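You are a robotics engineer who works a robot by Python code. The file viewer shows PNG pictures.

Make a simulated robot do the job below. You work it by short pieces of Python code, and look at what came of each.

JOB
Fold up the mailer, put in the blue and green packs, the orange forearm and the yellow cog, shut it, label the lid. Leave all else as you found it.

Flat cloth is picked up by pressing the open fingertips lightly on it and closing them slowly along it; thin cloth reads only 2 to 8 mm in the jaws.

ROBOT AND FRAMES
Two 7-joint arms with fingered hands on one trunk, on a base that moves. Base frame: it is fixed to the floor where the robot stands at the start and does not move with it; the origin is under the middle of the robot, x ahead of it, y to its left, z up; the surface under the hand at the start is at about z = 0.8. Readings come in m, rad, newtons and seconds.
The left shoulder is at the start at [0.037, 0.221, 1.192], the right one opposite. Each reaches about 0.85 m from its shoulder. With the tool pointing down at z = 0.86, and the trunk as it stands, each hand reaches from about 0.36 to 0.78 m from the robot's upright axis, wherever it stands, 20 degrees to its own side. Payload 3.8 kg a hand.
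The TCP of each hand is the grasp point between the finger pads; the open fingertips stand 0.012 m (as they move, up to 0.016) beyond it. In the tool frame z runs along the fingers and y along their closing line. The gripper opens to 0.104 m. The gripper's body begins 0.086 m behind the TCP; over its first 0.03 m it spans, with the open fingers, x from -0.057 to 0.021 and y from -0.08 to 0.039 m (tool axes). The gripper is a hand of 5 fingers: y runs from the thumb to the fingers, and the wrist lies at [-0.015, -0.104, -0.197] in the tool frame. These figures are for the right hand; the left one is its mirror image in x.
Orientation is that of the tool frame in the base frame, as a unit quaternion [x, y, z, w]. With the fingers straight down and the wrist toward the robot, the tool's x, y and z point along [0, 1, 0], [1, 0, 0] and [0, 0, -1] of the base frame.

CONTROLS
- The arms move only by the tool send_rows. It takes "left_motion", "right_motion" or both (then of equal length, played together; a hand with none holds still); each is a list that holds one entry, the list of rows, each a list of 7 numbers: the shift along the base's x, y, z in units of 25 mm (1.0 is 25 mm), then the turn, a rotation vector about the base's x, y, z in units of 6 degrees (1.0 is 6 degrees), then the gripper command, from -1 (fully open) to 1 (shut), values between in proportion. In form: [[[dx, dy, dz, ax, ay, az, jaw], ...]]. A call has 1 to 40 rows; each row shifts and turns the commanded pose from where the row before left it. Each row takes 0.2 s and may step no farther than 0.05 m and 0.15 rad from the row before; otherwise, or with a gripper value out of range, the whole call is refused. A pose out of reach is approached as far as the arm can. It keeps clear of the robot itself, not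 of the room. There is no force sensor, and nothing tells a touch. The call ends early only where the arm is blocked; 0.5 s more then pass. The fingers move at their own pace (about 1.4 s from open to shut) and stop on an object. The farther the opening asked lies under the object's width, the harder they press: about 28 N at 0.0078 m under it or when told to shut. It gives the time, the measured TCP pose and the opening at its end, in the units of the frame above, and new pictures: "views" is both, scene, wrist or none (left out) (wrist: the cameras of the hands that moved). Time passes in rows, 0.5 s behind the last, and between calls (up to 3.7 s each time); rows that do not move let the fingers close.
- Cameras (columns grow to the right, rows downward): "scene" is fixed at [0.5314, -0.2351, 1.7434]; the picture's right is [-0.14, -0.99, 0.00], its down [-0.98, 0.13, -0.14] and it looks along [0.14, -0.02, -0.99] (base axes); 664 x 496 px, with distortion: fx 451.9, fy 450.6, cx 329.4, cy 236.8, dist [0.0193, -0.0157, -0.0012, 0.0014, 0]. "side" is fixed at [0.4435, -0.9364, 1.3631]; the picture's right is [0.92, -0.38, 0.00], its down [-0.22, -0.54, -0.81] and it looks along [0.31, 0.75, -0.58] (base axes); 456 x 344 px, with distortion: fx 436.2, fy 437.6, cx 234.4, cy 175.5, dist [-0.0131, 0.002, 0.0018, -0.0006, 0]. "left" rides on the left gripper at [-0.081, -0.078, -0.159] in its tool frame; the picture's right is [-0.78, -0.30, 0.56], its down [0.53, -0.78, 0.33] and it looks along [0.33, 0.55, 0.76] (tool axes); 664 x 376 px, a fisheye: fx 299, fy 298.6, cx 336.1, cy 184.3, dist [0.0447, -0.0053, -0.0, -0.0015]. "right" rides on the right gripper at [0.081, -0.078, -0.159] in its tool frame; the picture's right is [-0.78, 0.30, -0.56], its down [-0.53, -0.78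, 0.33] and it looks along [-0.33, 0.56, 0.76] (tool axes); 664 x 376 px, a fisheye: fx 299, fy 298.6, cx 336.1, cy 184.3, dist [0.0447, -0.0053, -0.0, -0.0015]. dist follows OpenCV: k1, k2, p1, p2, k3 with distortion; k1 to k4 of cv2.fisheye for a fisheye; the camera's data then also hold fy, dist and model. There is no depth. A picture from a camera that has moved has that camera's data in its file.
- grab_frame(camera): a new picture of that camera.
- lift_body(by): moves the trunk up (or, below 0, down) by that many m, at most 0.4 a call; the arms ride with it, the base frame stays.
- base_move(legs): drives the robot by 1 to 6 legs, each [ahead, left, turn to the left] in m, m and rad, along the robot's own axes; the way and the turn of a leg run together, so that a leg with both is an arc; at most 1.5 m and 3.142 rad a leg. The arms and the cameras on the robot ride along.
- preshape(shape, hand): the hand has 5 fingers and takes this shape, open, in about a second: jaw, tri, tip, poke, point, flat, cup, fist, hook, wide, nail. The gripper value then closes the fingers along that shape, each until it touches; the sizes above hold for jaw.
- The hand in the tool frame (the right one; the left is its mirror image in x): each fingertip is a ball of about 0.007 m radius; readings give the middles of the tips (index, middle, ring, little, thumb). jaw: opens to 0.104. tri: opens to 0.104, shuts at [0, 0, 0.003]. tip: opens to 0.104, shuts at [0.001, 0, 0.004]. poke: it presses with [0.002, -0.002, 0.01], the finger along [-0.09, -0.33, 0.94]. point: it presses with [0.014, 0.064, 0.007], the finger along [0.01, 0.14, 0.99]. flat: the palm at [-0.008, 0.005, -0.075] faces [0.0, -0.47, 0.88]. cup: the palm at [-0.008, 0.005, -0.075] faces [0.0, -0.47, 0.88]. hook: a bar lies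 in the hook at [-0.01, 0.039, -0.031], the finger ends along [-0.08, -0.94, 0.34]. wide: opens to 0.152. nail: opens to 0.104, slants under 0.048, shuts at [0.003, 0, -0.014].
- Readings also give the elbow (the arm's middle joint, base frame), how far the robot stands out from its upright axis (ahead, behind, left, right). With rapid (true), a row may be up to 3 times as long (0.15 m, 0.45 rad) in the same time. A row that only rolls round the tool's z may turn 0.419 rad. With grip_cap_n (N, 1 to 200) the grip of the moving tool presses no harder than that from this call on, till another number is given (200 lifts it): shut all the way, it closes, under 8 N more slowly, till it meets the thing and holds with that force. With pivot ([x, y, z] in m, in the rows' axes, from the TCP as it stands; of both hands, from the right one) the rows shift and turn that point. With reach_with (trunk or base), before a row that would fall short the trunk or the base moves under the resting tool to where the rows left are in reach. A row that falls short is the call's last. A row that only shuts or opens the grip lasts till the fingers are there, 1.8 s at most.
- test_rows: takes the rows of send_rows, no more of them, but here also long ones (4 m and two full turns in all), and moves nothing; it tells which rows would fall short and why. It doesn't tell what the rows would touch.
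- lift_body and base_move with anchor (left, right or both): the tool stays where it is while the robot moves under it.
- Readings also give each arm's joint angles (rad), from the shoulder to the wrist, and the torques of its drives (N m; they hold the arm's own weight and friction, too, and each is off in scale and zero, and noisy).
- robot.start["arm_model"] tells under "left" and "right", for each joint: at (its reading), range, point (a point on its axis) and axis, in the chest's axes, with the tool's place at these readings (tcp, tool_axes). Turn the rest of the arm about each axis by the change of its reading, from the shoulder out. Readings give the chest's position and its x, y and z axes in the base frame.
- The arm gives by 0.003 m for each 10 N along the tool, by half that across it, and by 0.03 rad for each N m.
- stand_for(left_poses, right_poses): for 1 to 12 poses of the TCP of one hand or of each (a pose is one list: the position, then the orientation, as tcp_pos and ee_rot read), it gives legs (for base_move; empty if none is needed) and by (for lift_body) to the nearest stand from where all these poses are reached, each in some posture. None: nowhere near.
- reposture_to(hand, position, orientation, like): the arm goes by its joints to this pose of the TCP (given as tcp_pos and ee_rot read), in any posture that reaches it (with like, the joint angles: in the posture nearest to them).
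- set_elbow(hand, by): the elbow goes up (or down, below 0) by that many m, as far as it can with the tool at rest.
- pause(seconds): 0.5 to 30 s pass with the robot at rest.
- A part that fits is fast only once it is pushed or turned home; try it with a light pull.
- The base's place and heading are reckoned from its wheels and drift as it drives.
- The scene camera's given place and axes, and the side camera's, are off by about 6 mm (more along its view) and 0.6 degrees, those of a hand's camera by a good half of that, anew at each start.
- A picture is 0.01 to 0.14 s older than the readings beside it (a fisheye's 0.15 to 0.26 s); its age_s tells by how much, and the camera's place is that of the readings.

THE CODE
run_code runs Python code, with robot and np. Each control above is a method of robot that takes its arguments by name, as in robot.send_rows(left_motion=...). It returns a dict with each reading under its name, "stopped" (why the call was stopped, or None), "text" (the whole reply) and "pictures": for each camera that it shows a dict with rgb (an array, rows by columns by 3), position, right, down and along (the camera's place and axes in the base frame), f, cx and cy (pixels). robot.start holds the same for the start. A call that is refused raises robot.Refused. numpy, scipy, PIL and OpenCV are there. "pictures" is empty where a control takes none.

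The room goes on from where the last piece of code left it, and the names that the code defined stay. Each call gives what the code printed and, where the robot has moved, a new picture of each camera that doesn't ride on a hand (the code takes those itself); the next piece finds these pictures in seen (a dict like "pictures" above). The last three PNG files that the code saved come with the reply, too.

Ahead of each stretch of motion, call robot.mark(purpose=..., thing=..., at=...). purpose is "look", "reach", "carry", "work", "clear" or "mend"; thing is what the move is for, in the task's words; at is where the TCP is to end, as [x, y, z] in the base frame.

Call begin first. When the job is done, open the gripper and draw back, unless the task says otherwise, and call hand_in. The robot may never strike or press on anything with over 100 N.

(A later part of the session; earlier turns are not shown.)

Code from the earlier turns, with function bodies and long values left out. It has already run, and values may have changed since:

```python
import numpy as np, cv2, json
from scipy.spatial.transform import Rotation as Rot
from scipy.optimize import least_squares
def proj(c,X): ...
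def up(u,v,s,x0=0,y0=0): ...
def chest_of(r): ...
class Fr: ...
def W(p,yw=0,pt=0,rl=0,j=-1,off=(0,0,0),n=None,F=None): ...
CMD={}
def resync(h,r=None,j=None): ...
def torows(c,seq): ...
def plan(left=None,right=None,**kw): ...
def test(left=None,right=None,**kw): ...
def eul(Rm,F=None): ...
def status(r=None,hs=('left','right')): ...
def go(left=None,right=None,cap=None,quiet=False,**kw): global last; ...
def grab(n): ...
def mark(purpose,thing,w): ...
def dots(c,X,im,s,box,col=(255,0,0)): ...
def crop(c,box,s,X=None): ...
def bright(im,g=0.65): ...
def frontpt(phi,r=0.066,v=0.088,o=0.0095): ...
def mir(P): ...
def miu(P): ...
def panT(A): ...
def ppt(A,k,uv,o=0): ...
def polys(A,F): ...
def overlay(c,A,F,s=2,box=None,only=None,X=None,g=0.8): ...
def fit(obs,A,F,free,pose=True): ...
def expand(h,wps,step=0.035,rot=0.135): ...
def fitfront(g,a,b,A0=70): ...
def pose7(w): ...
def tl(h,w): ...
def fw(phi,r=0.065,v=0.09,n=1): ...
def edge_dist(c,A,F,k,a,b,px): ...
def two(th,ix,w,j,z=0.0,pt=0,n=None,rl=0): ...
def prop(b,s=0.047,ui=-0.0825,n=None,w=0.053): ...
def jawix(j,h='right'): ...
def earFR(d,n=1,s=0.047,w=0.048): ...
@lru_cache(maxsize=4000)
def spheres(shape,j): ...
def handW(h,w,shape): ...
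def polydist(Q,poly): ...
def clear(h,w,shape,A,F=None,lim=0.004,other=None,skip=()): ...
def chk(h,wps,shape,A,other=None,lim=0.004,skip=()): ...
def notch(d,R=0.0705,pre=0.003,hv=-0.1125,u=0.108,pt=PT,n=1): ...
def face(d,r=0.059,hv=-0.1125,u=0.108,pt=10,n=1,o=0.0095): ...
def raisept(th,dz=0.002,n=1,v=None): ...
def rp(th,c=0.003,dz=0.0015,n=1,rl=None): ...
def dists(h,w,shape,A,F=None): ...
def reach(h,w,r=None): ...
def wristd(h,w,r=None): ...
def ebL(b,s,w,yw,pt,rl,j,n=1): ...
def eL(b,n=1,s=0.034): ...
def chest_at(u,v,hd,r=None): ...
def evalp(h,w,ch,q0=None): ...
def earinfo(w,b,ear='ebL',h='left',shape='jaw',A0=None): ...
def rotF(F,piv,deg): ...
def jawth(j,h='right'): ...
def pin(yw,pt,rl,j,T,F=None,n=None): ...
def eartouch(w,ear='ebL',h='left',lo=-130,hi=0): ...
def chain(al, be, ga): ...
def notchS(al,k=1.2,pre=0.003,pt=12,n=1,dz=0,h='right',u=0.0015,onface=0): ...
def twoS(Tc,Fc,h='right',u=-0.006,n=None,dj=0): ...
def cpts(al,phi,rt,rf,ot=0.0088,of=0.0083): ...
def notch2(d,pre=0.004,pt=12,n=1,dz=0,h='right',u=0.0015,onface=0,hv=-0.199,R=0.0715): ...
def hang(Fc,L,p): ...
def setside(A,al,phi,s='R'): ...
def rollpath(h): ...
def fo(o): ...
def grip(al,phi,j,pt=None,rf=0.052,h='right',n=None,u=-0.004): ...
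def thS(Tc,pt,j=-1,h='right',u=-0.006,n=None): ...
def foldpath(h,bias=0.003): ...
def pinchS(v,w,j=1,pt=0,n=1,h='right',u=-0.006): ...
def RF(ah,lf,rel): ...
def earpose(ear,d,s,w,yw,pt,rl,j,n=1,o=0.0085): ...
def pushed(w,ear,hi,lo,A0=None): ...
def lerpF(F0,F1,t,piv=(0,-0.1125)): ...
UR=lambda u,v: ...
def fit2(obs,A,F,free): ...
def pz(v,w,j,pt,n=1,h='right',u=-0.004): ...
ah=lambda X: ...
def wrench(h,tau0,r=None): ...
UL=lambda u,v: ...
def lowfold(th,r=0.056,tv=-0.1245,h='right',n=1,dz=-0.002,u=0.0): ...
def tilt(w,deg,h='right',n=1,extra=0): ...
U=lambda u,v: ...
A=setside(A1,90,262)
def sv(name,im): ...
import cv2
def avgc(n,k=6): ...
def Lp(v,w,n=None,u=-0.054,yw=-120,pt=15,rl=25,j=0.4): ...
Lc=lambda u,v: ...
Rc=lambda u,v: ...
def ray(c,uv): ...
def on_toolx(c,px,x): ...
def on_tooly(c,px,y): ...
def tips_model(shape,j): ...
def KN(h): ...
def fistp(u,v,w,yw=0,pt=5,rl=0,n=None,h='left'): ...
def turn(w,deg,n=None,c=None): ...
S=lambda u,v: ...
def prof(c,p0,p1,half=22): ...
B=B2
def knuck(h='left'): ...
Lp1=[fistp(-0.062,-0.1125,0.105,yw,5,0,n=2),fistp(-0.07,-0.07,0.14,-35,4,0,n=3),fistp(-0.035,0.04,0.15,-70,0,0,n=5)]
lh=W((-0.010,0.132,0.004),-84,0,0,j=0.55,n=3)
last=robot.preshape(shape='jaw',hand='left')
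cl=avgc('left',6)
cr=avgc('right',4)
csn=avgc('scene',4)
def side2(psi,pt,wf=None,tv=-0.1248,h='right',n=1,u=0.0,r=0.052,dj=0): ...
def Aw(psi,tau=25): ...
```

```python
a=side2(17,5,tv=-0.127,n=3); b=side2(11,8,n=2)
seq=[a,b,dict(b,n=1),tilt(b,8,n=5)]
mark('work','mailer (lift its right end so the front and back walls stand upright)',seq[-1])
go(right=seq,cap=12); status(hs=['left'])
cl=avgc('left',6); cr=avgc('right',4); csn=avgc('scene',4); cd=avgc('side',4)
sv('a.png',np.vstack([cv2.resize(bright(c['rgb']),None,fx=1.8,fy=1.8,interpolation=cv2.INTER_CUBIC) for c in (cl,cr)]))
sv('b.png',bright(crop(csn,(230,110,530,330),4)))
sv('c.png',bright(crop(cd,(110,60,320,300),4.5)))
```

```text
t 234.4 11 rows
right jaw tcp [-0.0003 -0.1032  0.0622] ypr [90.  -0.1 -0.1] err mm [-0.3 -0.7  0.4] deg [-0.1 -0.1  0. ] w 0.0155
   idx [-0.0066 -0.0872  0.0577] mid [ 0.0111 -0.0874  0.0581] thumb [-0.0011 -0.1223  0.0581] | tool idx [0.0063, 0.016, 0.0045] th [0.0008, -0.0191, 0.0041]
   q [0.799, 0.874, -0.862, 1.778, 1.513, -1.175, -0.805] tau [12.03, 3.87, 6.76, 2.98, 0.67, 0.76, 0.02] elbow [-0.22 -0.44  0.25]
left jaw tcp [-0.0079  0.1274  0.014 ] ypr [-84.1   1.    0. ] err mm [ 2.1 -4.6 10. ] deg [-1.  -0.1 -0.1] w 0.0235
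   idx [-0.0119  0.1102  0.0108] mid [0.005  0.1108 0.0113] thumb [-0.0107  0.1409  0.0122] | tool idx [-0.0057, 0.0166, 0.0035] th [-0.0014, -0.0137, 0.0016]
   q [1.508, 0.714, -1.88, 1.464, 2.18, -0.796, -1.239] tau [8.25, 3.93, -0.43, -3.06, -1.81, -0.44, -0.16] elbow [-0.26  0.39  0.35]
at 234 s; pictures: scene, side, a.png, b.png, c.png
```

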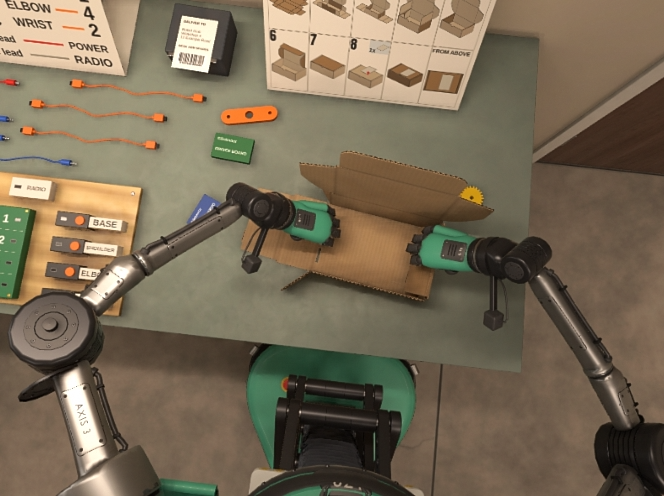

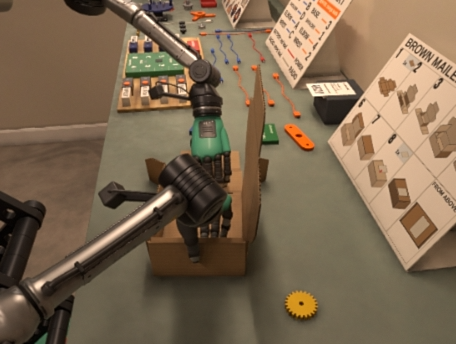

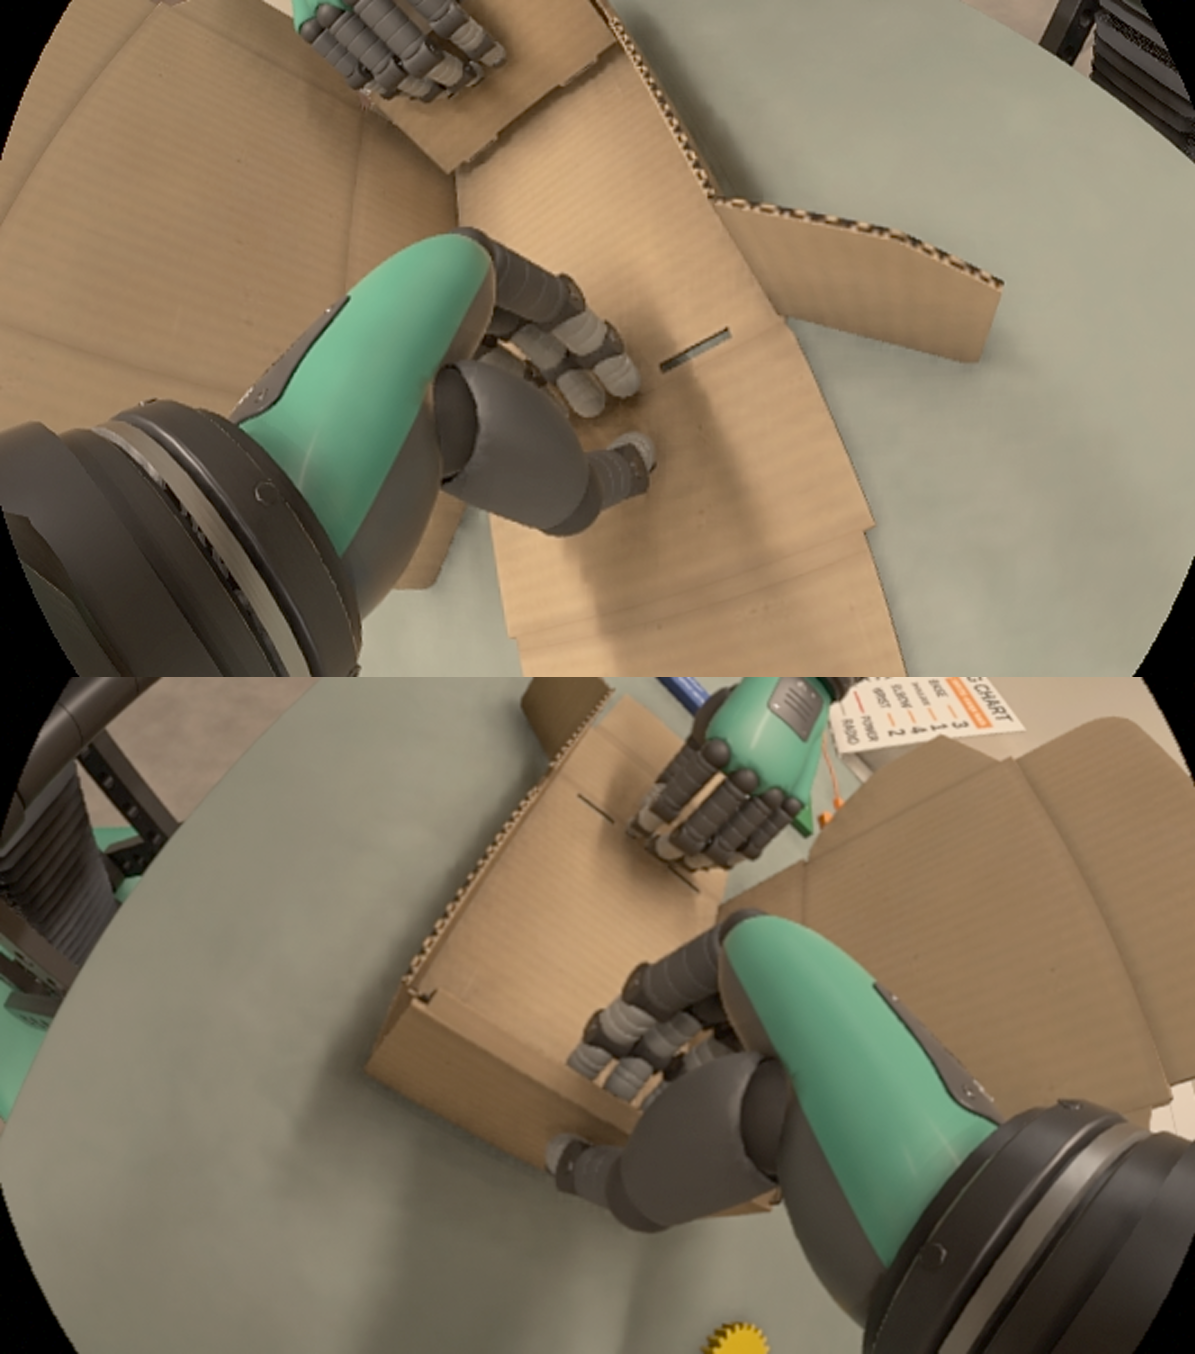

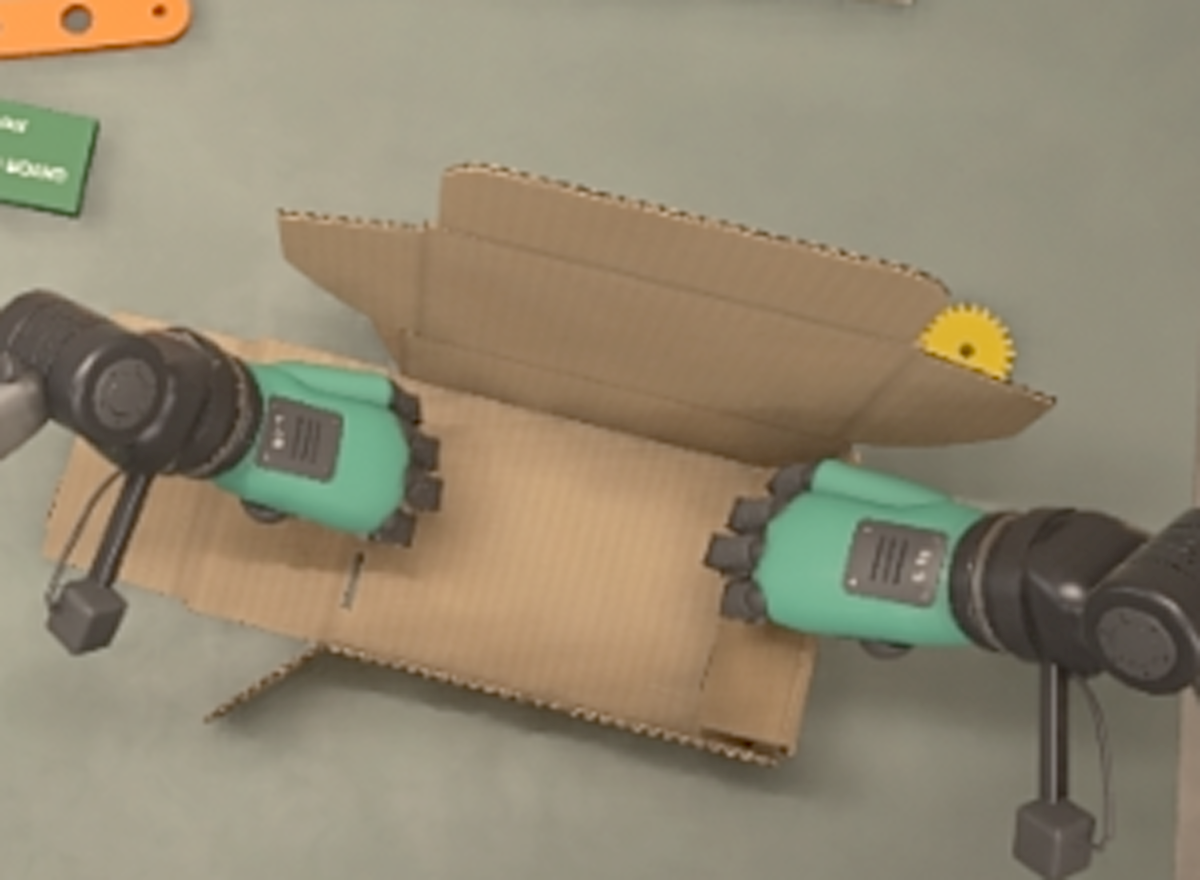

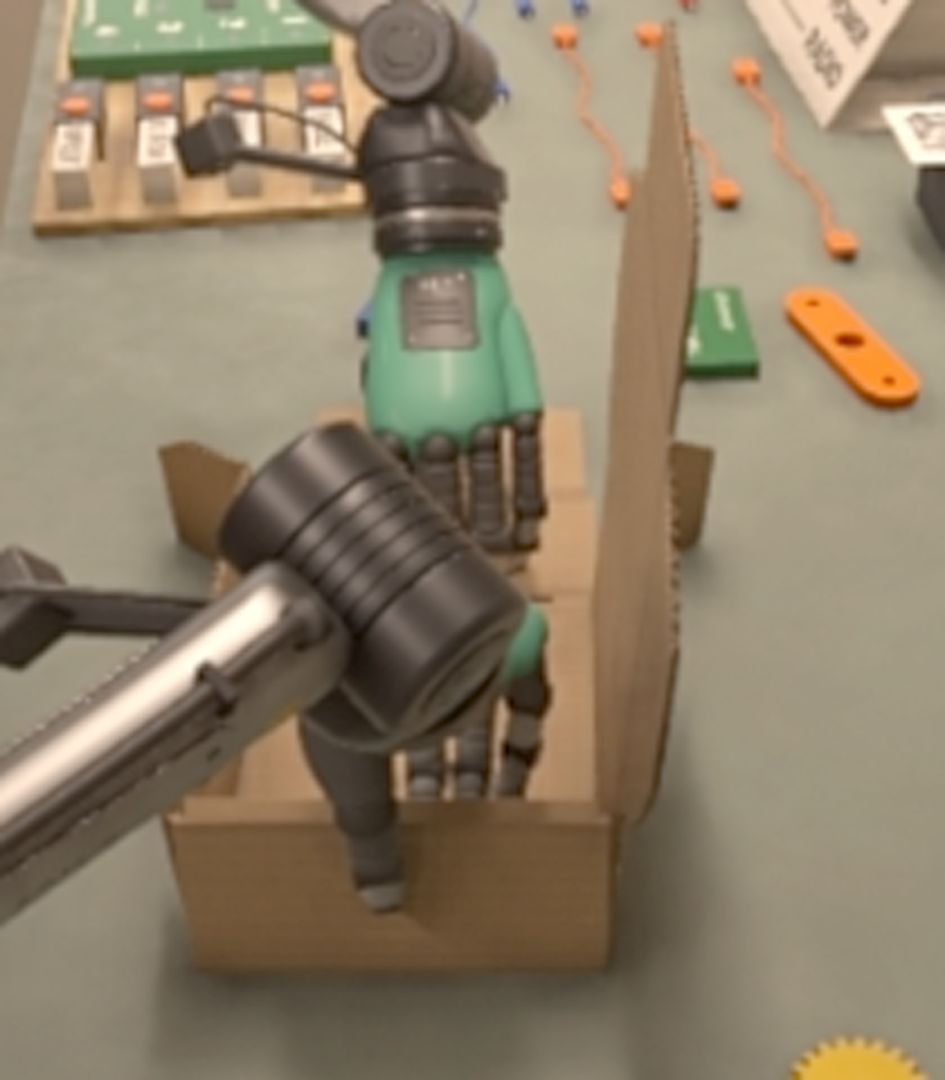

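```python
c1=pz(-0.1105,0.051,0.8,0,n=2,u=0.0); c2=pz(-0.1145,0.046,1.0,0,n=2,u=0.0)
seq=[c1,c2,dict(c2,n=2),tilt(c2,8,n=5)]
mark('work','mailer (lift its right end so the front and back walls stand upright)',seq[-1])
go(right=seq,cap=6); status(hs=['left'])
cl=avgc('left',6); cr=avgc('right',4); csn=avgc('scene',4); cd=avgc('side',4)
sv('a.png',np.vstack([cv2.resize(bright(c['rgb']),None,fx=1.8,fy=1.8,interpolation=cv2.INTER_CUBIC) for c in (cl,cr)]))
sv('b.png',bright(crop(csn,(230,110,530,330),4)))
sv('c.png',bright(crop(cd,(110,60,320,300),4.5)))
```

```text
t 237.1 11 rows
right jaw tcp [-0.0017 -0.1055  0.0833] ypr [90.2 -7.9  0.3] err mm [-1.7 -0.2  1.6] deg [0.1 0.3 0.2] w 0.0095
   idx [-0.0077 -0.0954  0.0781] mid [ 0.008  -0.0943  0.0782] thumb [-0.0023 -0.1158  0.0823] | tool idx [0.006, 0.0107, 0.0038] th [0.0007, -0.0101, 0.0024]
   q [0.901, 0.834, -0.906, 1.799, 1.422, -1.318, -0.679] tau [14.44, 5.5, 8.37, 2.04, 0.18, 0.4, -0.03] elbow [-0.2  -0.42  0.26]
left jaw tcp [-0.0072  0.1275  0.0171] ypr [-84.    1.2   0.1] err mm [ 2.8 -4.5 13.1] deg [-1.1 -0.2 -0. ] w 0.0212
   idx [-0.0115  0.111   0.0142] mid [0.0058 0.1109 0.0145] thumb [-0.0086  0.1404  0.0146] | tool idx [-0.006, 0.0159, 0.0032] th [0.0, -0.013, 0.0022]
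   q [1.511, 0.716, -1.878, 1.468, 2.182, -0.798, -1.239] tau [5.91, 4.45, -1.48, -3.46, -2.04, -0.48, -0.33] elbow [-0.26  0.39  0.35]
at 237 s; pictures: scene, side, a.png, b.png, c.png
```

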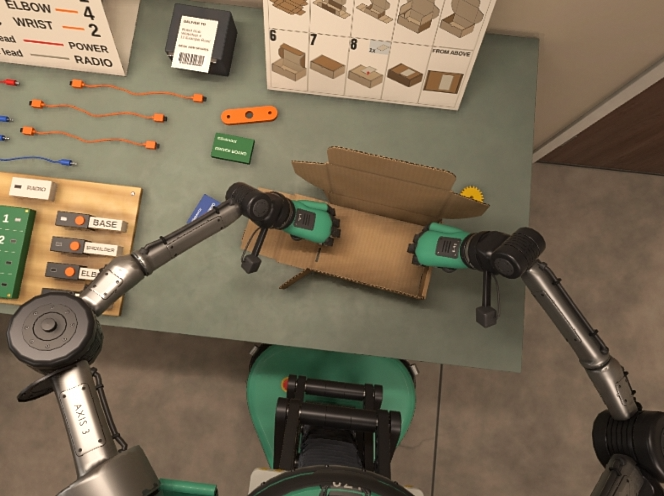

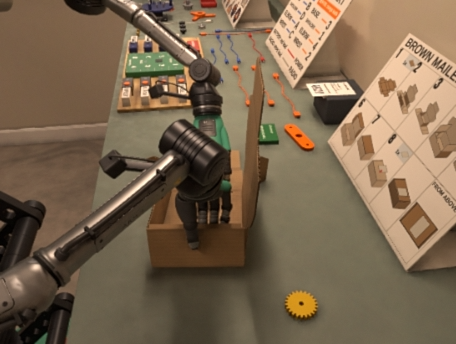

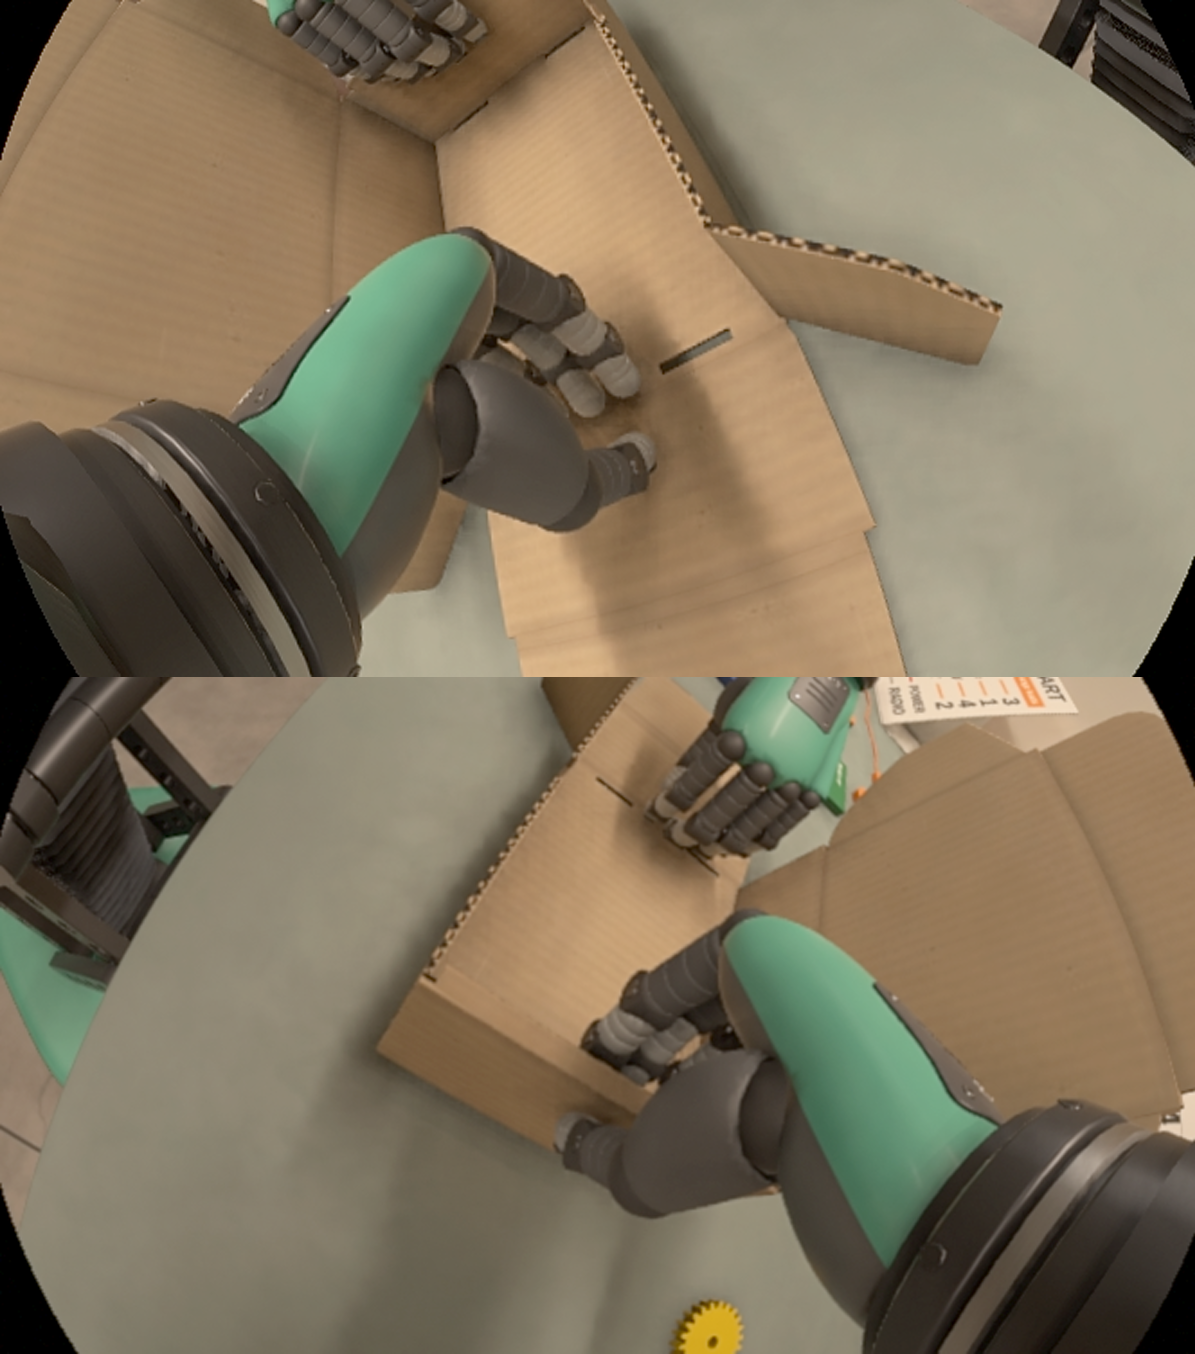

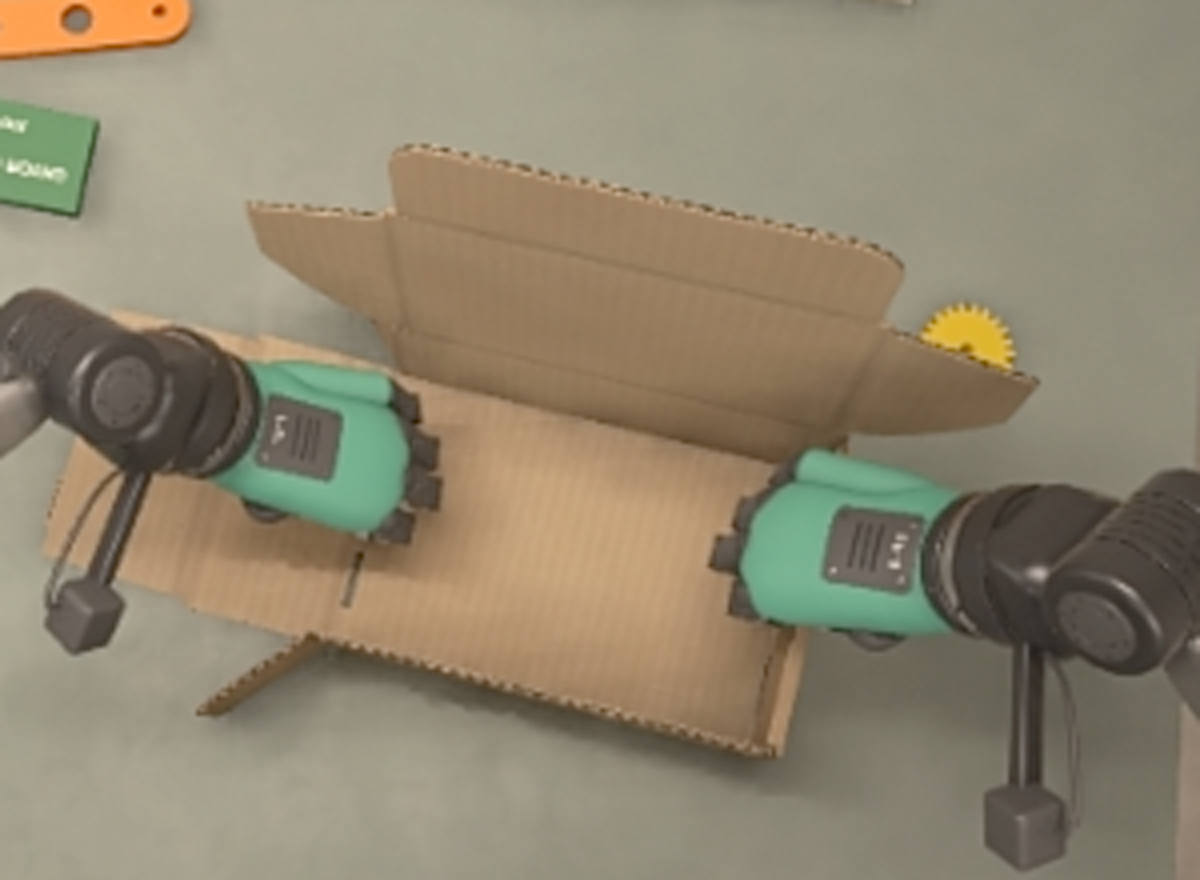

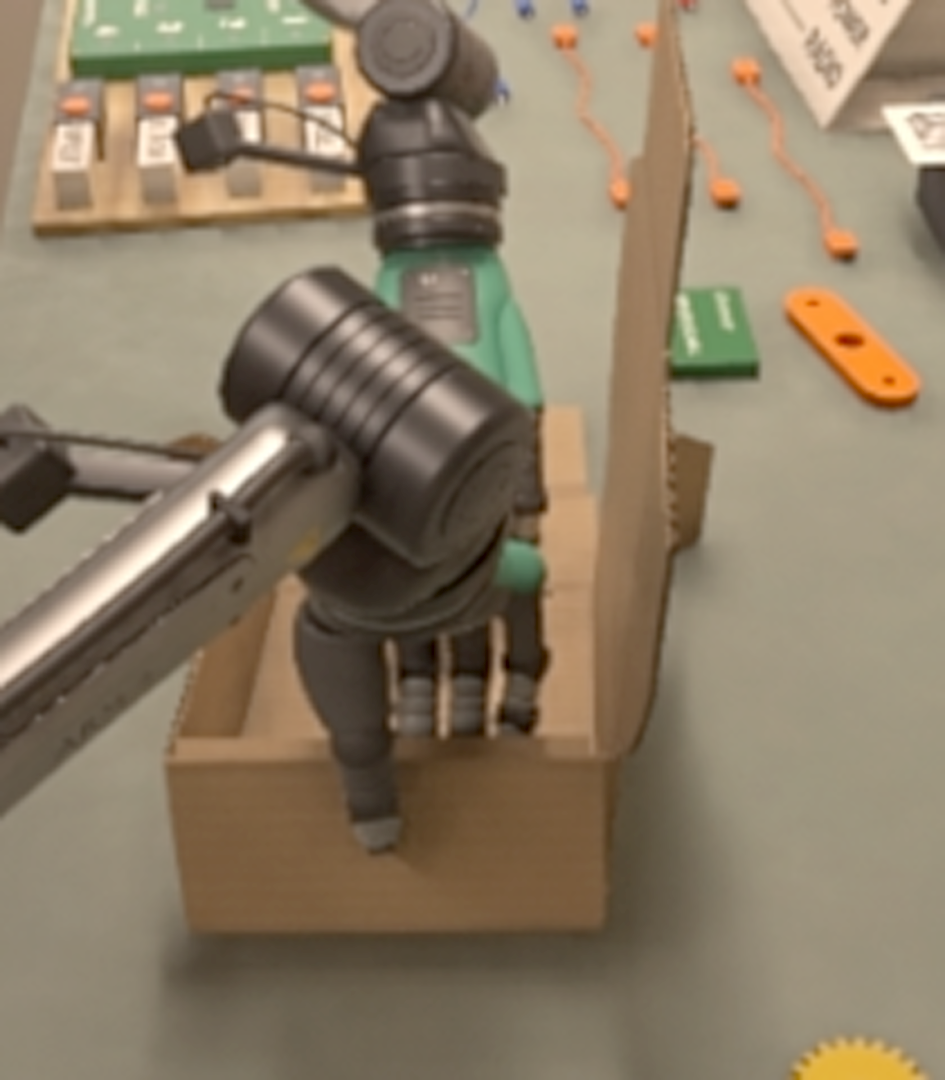

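```python
obs=[(csn,'base',(-0.0395,0.109),S(352,579)),
(csn,'dL',(0.286,0.1045),S(385,214)),(csn,'dR',(0.286,-0.1045),S(884,327)),(csn,'dL',(0.2645,0.17),S(248,204)),(csn,'dR',(0.2645,-0.17),S(1038,380)),
(csn,'front',(-0.149,0.1125),S(315,636)),
(cd,'oR',(-0.0755,-0.1165),D_(191,931)),(cd,'oR',(0.0755,-0.1165),D_(604,926)),(cd,'oR',(-0.0755,-0.191),D_(170,760)),
(cr,'oR',(-0.0755,-0.1165),Rc(378,1049)),(cr,'front',(-0.149,-0.1125),Rc(426,973)),(cr,'base',(-0.0395,0.109),Rc(614,791)),(cl,'base',(-0.0395,0.109),Lc(696,351)),(cl,'front',(-0.149,0.1125),Lc(708,228))] if (D_:=lambda u,v:up(u,v,4.5,110,60)) else None
A2,B2=fit2(obs,dict(A,oR=90),Fr(B.cen,B.yaw),['front','back'])
sv('a.png',bright(crop(cl,(220,0,350,100),9)))
sv('b.png',bright(crop(cr,(200,140,380,270),6)))
```

```text
cen [ 0.6229 -0.3403] yaw -22.34 {'front': 87.9, 'back': 84.9, 'roll': -5.9} res [ 0.6  0.2  0.2  0.4  0.2 -0.3 -0.7 -0.1 -0.7 -0.2 -1.4 -1.   0.1  0.4  1.1  1.5  0.3  1.4 -0.4 -1.   0.9 -1.6 -0.6 -0.3 -0.1  1.2 -1.4 -2.6]
at 237 s; pictures: a.png, b.png
```

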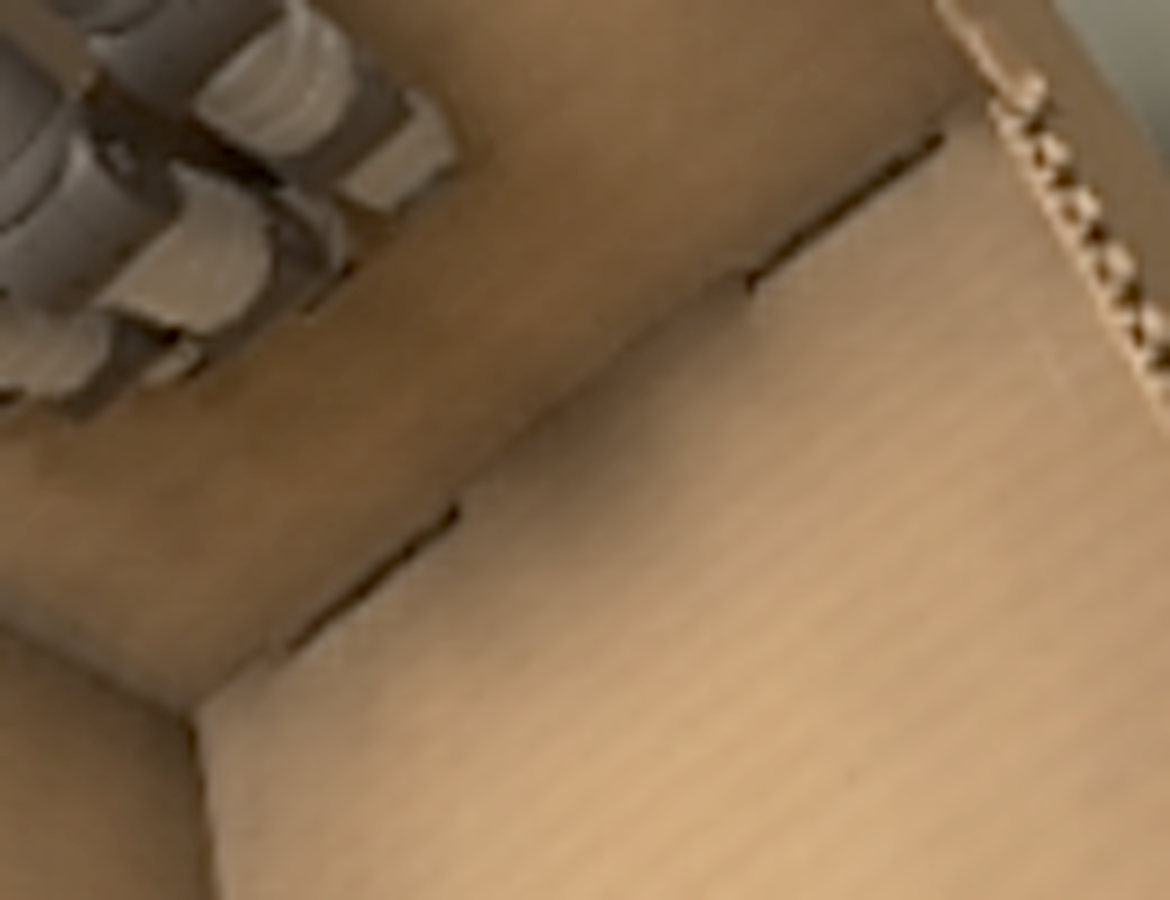

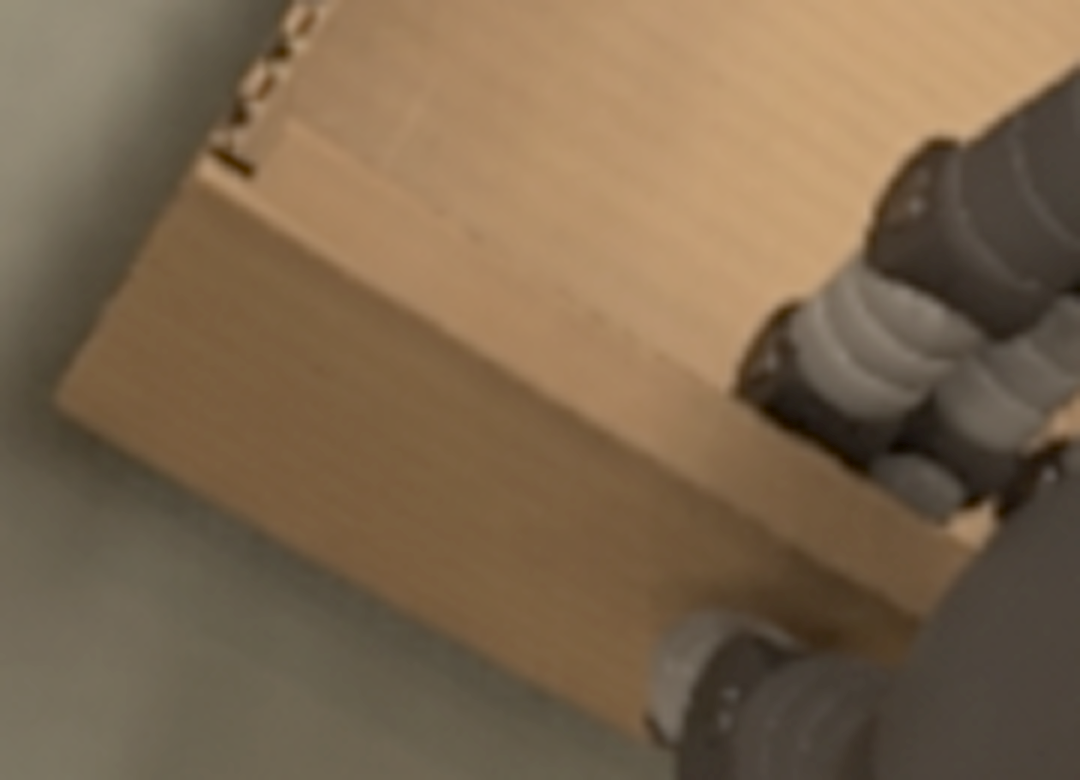

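```python
def fit3(obs,A,F,free,show=True):
    def un(x):
        A2=dict(A); A2.update({k:x[3+i] for i,k in enumerate(free)}); return A2,Fr(F.cen+x[:2],F.yaw+x[2])
    def f(x):
        A2,F2=un(x); return np.concatenate([proj(c,F2.w(ppt(A2,k,uv)))[0]-np.array(px) for c,k,uv,px in obs])
    s=least_squares(f,np.r_[0,0,0,[A.get(k,0)+0.0 for k in free]],x_scale=np.r_[.001,.001,.01,[0.001 if k=='h' else 1 for k in free]])
    A2,F2=un(s.x)
    if show: print('cen',F2.cen,'yaw',round(np.degrees(F2.yaw),2),{k:round(float(A2[k]),4 if k=='h' else 1) for k in free},'res',np.round(f(s.x),1))
    return A2,F2
obs2=obs+[(cl,'base',(0.0395,-0.109),up(372,582,9,220,0)),(cl,'base',(-0.0395,-0.109),up(845,213,9,220,0)),(cr,'base',(0.0395,0.109),Rc(703,862)),(cl,'back',(0.148,-0.1125),Lc(347,88))]
A3,B3=fit3(obs2,dict(A2),B2,['front','back','roll','pitch','h'])
sv('a.png',bright(crop(cd,(215,205,265,275),12)))
```

```text
cen [ 0.6221 -0.3411] yaw -22.46 {'front': 89.7, 'back': 83.9, 'roll': -6.2, 'pitch': -1.5, 'h': 0.0129} res [ 1.1  0.3  0.   1.   0.4  0.7 -0.9  0.2 -0.2  0.9 -1.  -1.2 -0.6  0.9  0.5  0.5 -1.6  1.7 -2.1 -0.7 -0.4 -1.5 -1.2  0.6 -0.3  0.5 -1.3 -0.7 -0.4  0.7 -0.3
  0.6 -0.7  0.4 -3.9  4.5]
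at 237 s; pictures: a.png
```

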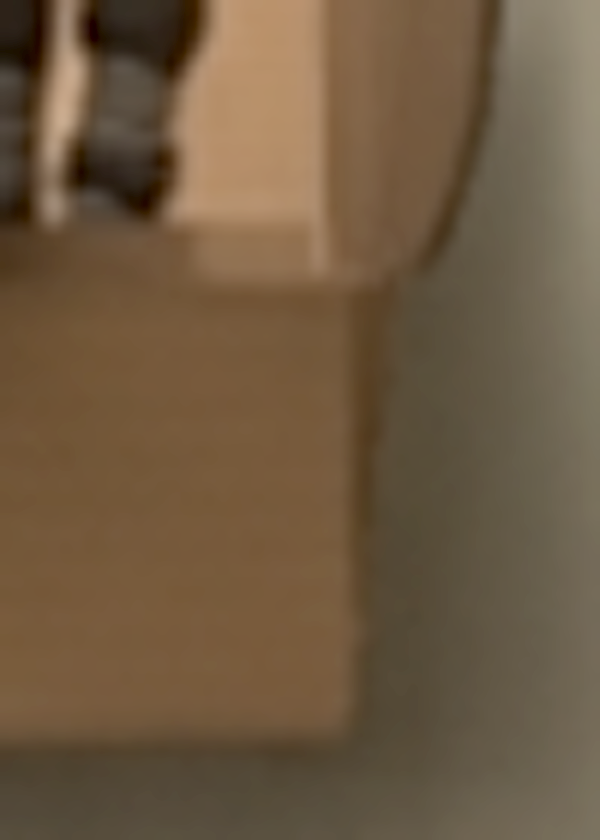

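```python
def rollabout(w,c,deg,n=None,h='right',shift=(0,0,0),j=None):
    s=1 if h=='right' else -1; Rm=Rot.from_rotvec(s*np.radians(deg)*B.R[:,0]).as_matrix()
    return dict(p=c+Rm@(w['p']-c)+B.R@np.array(shift,float),R=Rm@w['R'],j=w['j'] if j is None else j,n=n,off=np.zeros(3))
cur=dict(CMD['right']); pc=cur['p']+cur['R']@np.array([0,0.0005,0.003])
r1=rollabout(cur,pc,-18,n=5,shift=(0,0,0.002))
print(eul(r1['R']),B.b(r1['p']))
At=dict(A3,sR=65,iR=115); print(clear('right',dict(r1,j=0.84),'jaw',At,lim=0.008))
test(right=[r1])
mark('work','mailer right side wall (drag the inner wall down)',r1)
go(right=[r1],cap=4); status(hs=['left'])
cl0=cl; cl=avgc('left',6); cr=avgc('right',4); csn=avgc('scene',4); cd0=cd; cd=avgc('side',6)
sv('a.png',np.hstack([bright(crop(c,(220,0,350,100),5)) for c in (cl0,cl)]))
sv('b.png',np.hstack([bright(crop(c,(215,205,265,275),12)) for c in (cd0,cd)]))
```

```text
[ 90. -26.   0.] [ 0.     -0.1043  0.0835]
['efR:idxT 2', 'ebR:midT 2', 'oR:thT -2', 'sR:thT 1', 'iR:idxT -1']
5 rows: every row is in reach
right fingertips at the last pose, as now bent (base frame): [[0.579, -0.429, 0.875], [0.594, -0.434, 0.875], [0.609, -0.441, 0.879], [0.626, -0.443, 0.89], [0.576, -0.447, 0.886]]
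t 239.3 5 rows
right jaw tcp [-0.0019 -0.1041  0.0847] ypr [ 90.  -25.8  -0.2] err mm [-1.9  0.2  1.2] deg [ 0.2 -0.2 -0. ] w 0.0095
   idx [-0.0079 -0.0962  0.0766] mid [ 0.0089 -0.0955  0.0763] thumb [-0.0014 -0.1159  0.0876] | tool idx [0.006, 0.0107, 0.0038] th [-0.0005, -0.0118, 0.0025]
   q [1.073, 0.691, -1.077, 1.742, 1.237, -1.553, -0.51] tau [13.89, 4.15, 7.49, 1.98, -0.15, -0.12, -0.05] elbow [-0.17 -0.38  0.27]
left jaw tcp [-0.0072  0.1278  0.0166] ypr [-84.1   1.    0. ] err mm [ 2.8 -4.2 12.6] deg [-1.  -0.1 -0.1] w 0.0212
   idx [-0.0115  0.1107  0.0139] mid [0.0057 0.1112 0.0139] thumb [-0.0098  0.1404  0.0142] | tool idx [-0.006, 0.0165, 0.003] th [-0.0013, -0.0128, 0.0022]
   q [1.511, 0.714, -1.88, 1.466, 2.18, -0.798, -1.237] tau [6.71, 3.55, -1.11, -3.41, -1.99, -0.39, -0.26] elbow [-0.26  0.39  0.35]
at 239 s; pictures: scene, side, a.png, b.png
```

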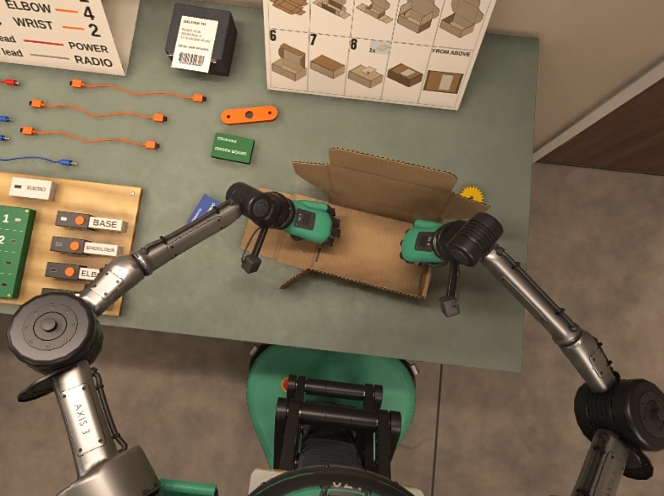

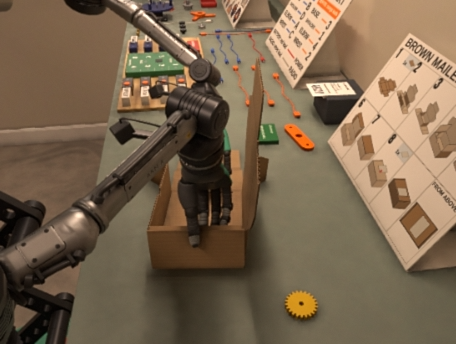

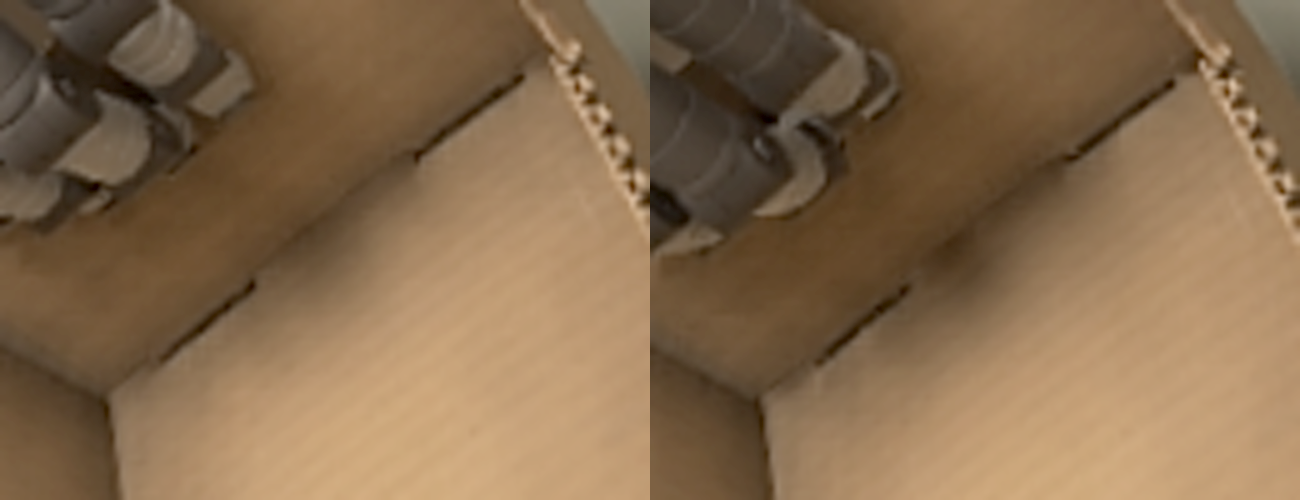

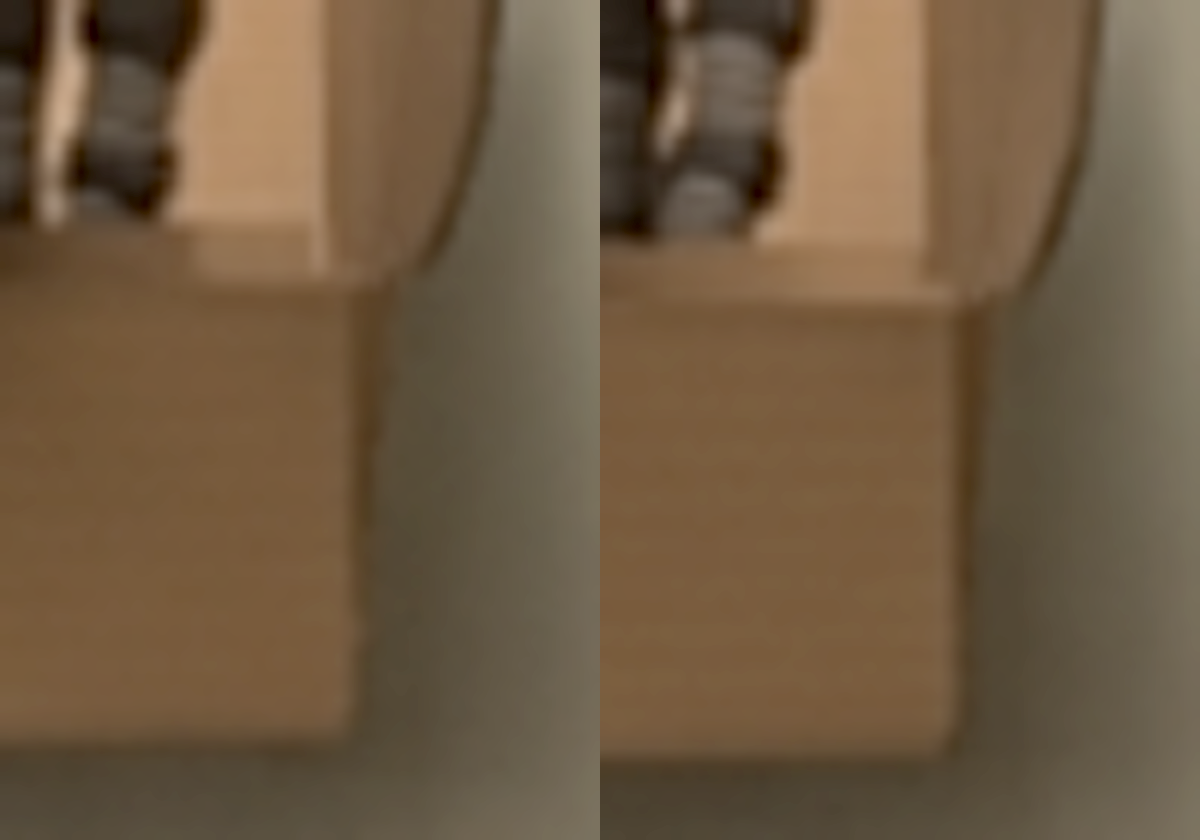

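```python
cd=avgc('side',10); csn=avgc('scene',10); cl=avgc('left',10); cr=avgc('right',10)
sv('a.png',np.hstack([bright(crop(cd,(235,135,290,205),11)),overlay(cd,A3,B3,11,(235,135,290,205),only=['ebL','back','base'])]))
sv('b.png',np.hstack([bright(crop(cl,(170,0,300,376),2.6)),overlay(cl,A3,B3,2.6,(170,0,300,376),only=['ebL','back','base','lid'])]))
sv('c.png',cv2.resize(bright(cr['rgb']),None,fx=2,fy=2,interpolation=cv2.INTER_CUBIC))
```

```text
at 239 s; pictures: a.png, b.png, c.png
```

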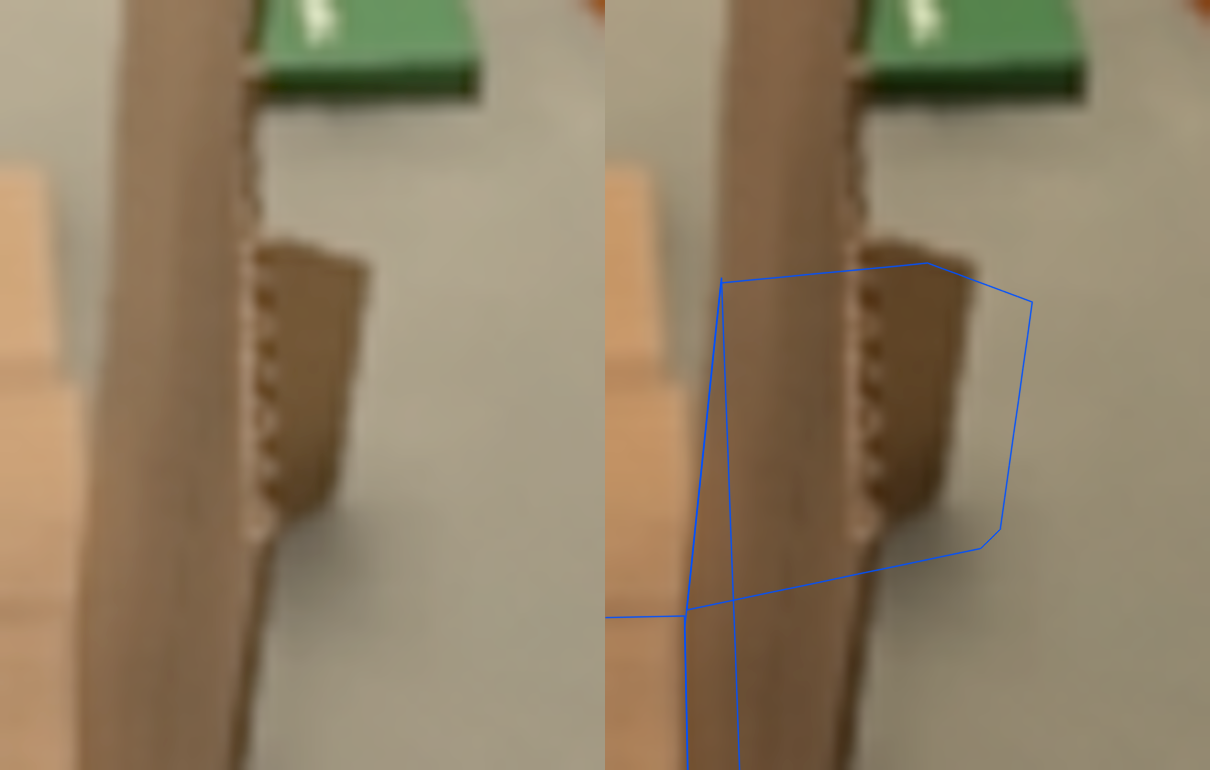

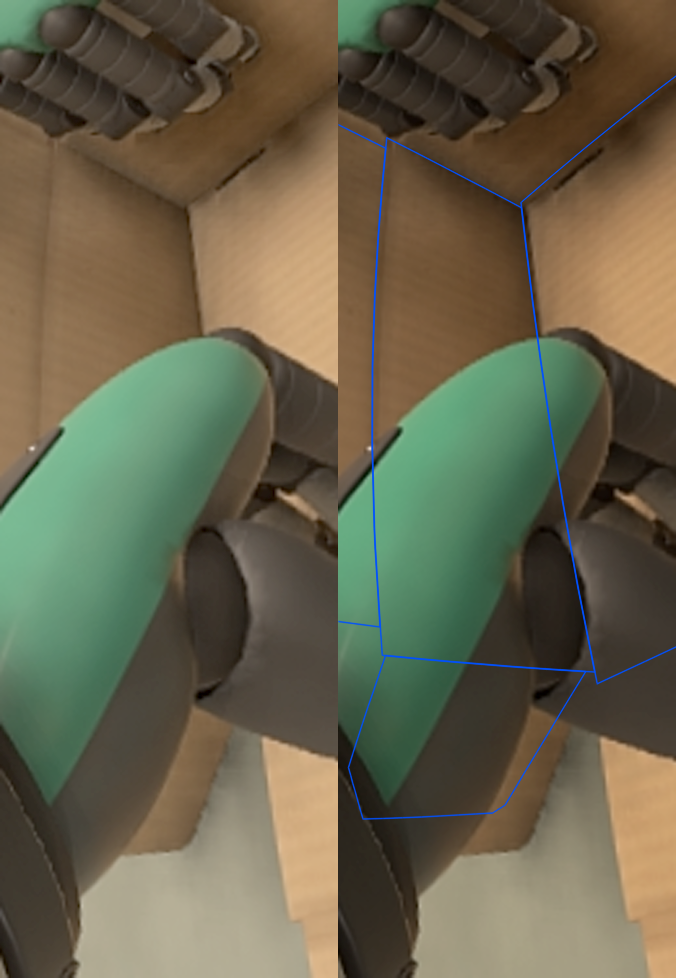

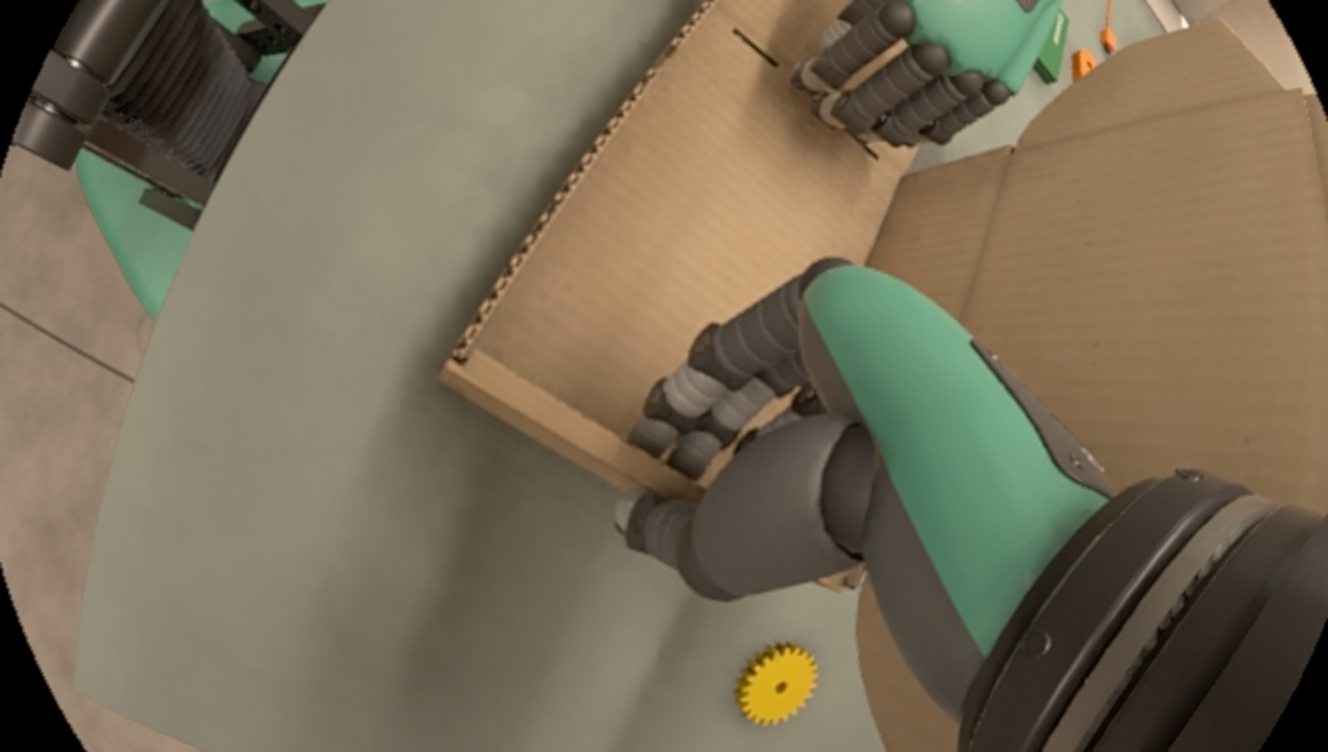

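```python
sv('a.png',np.hstack([bright(crop(cr,(205,150,275,220),9)),bright(crop(cr,(390,255,460,325),9))]))
sv('b.png',bright(crop(csn,(230,110,530,330),4)))
sv('c.png',cv2.resize(bright(cl['rgb']),None,fx=2,fy=2,interpolation=cv2.INTER_CUBIC))
```

```text
at 239 s; pictures: a.png, b.png, c.png
```

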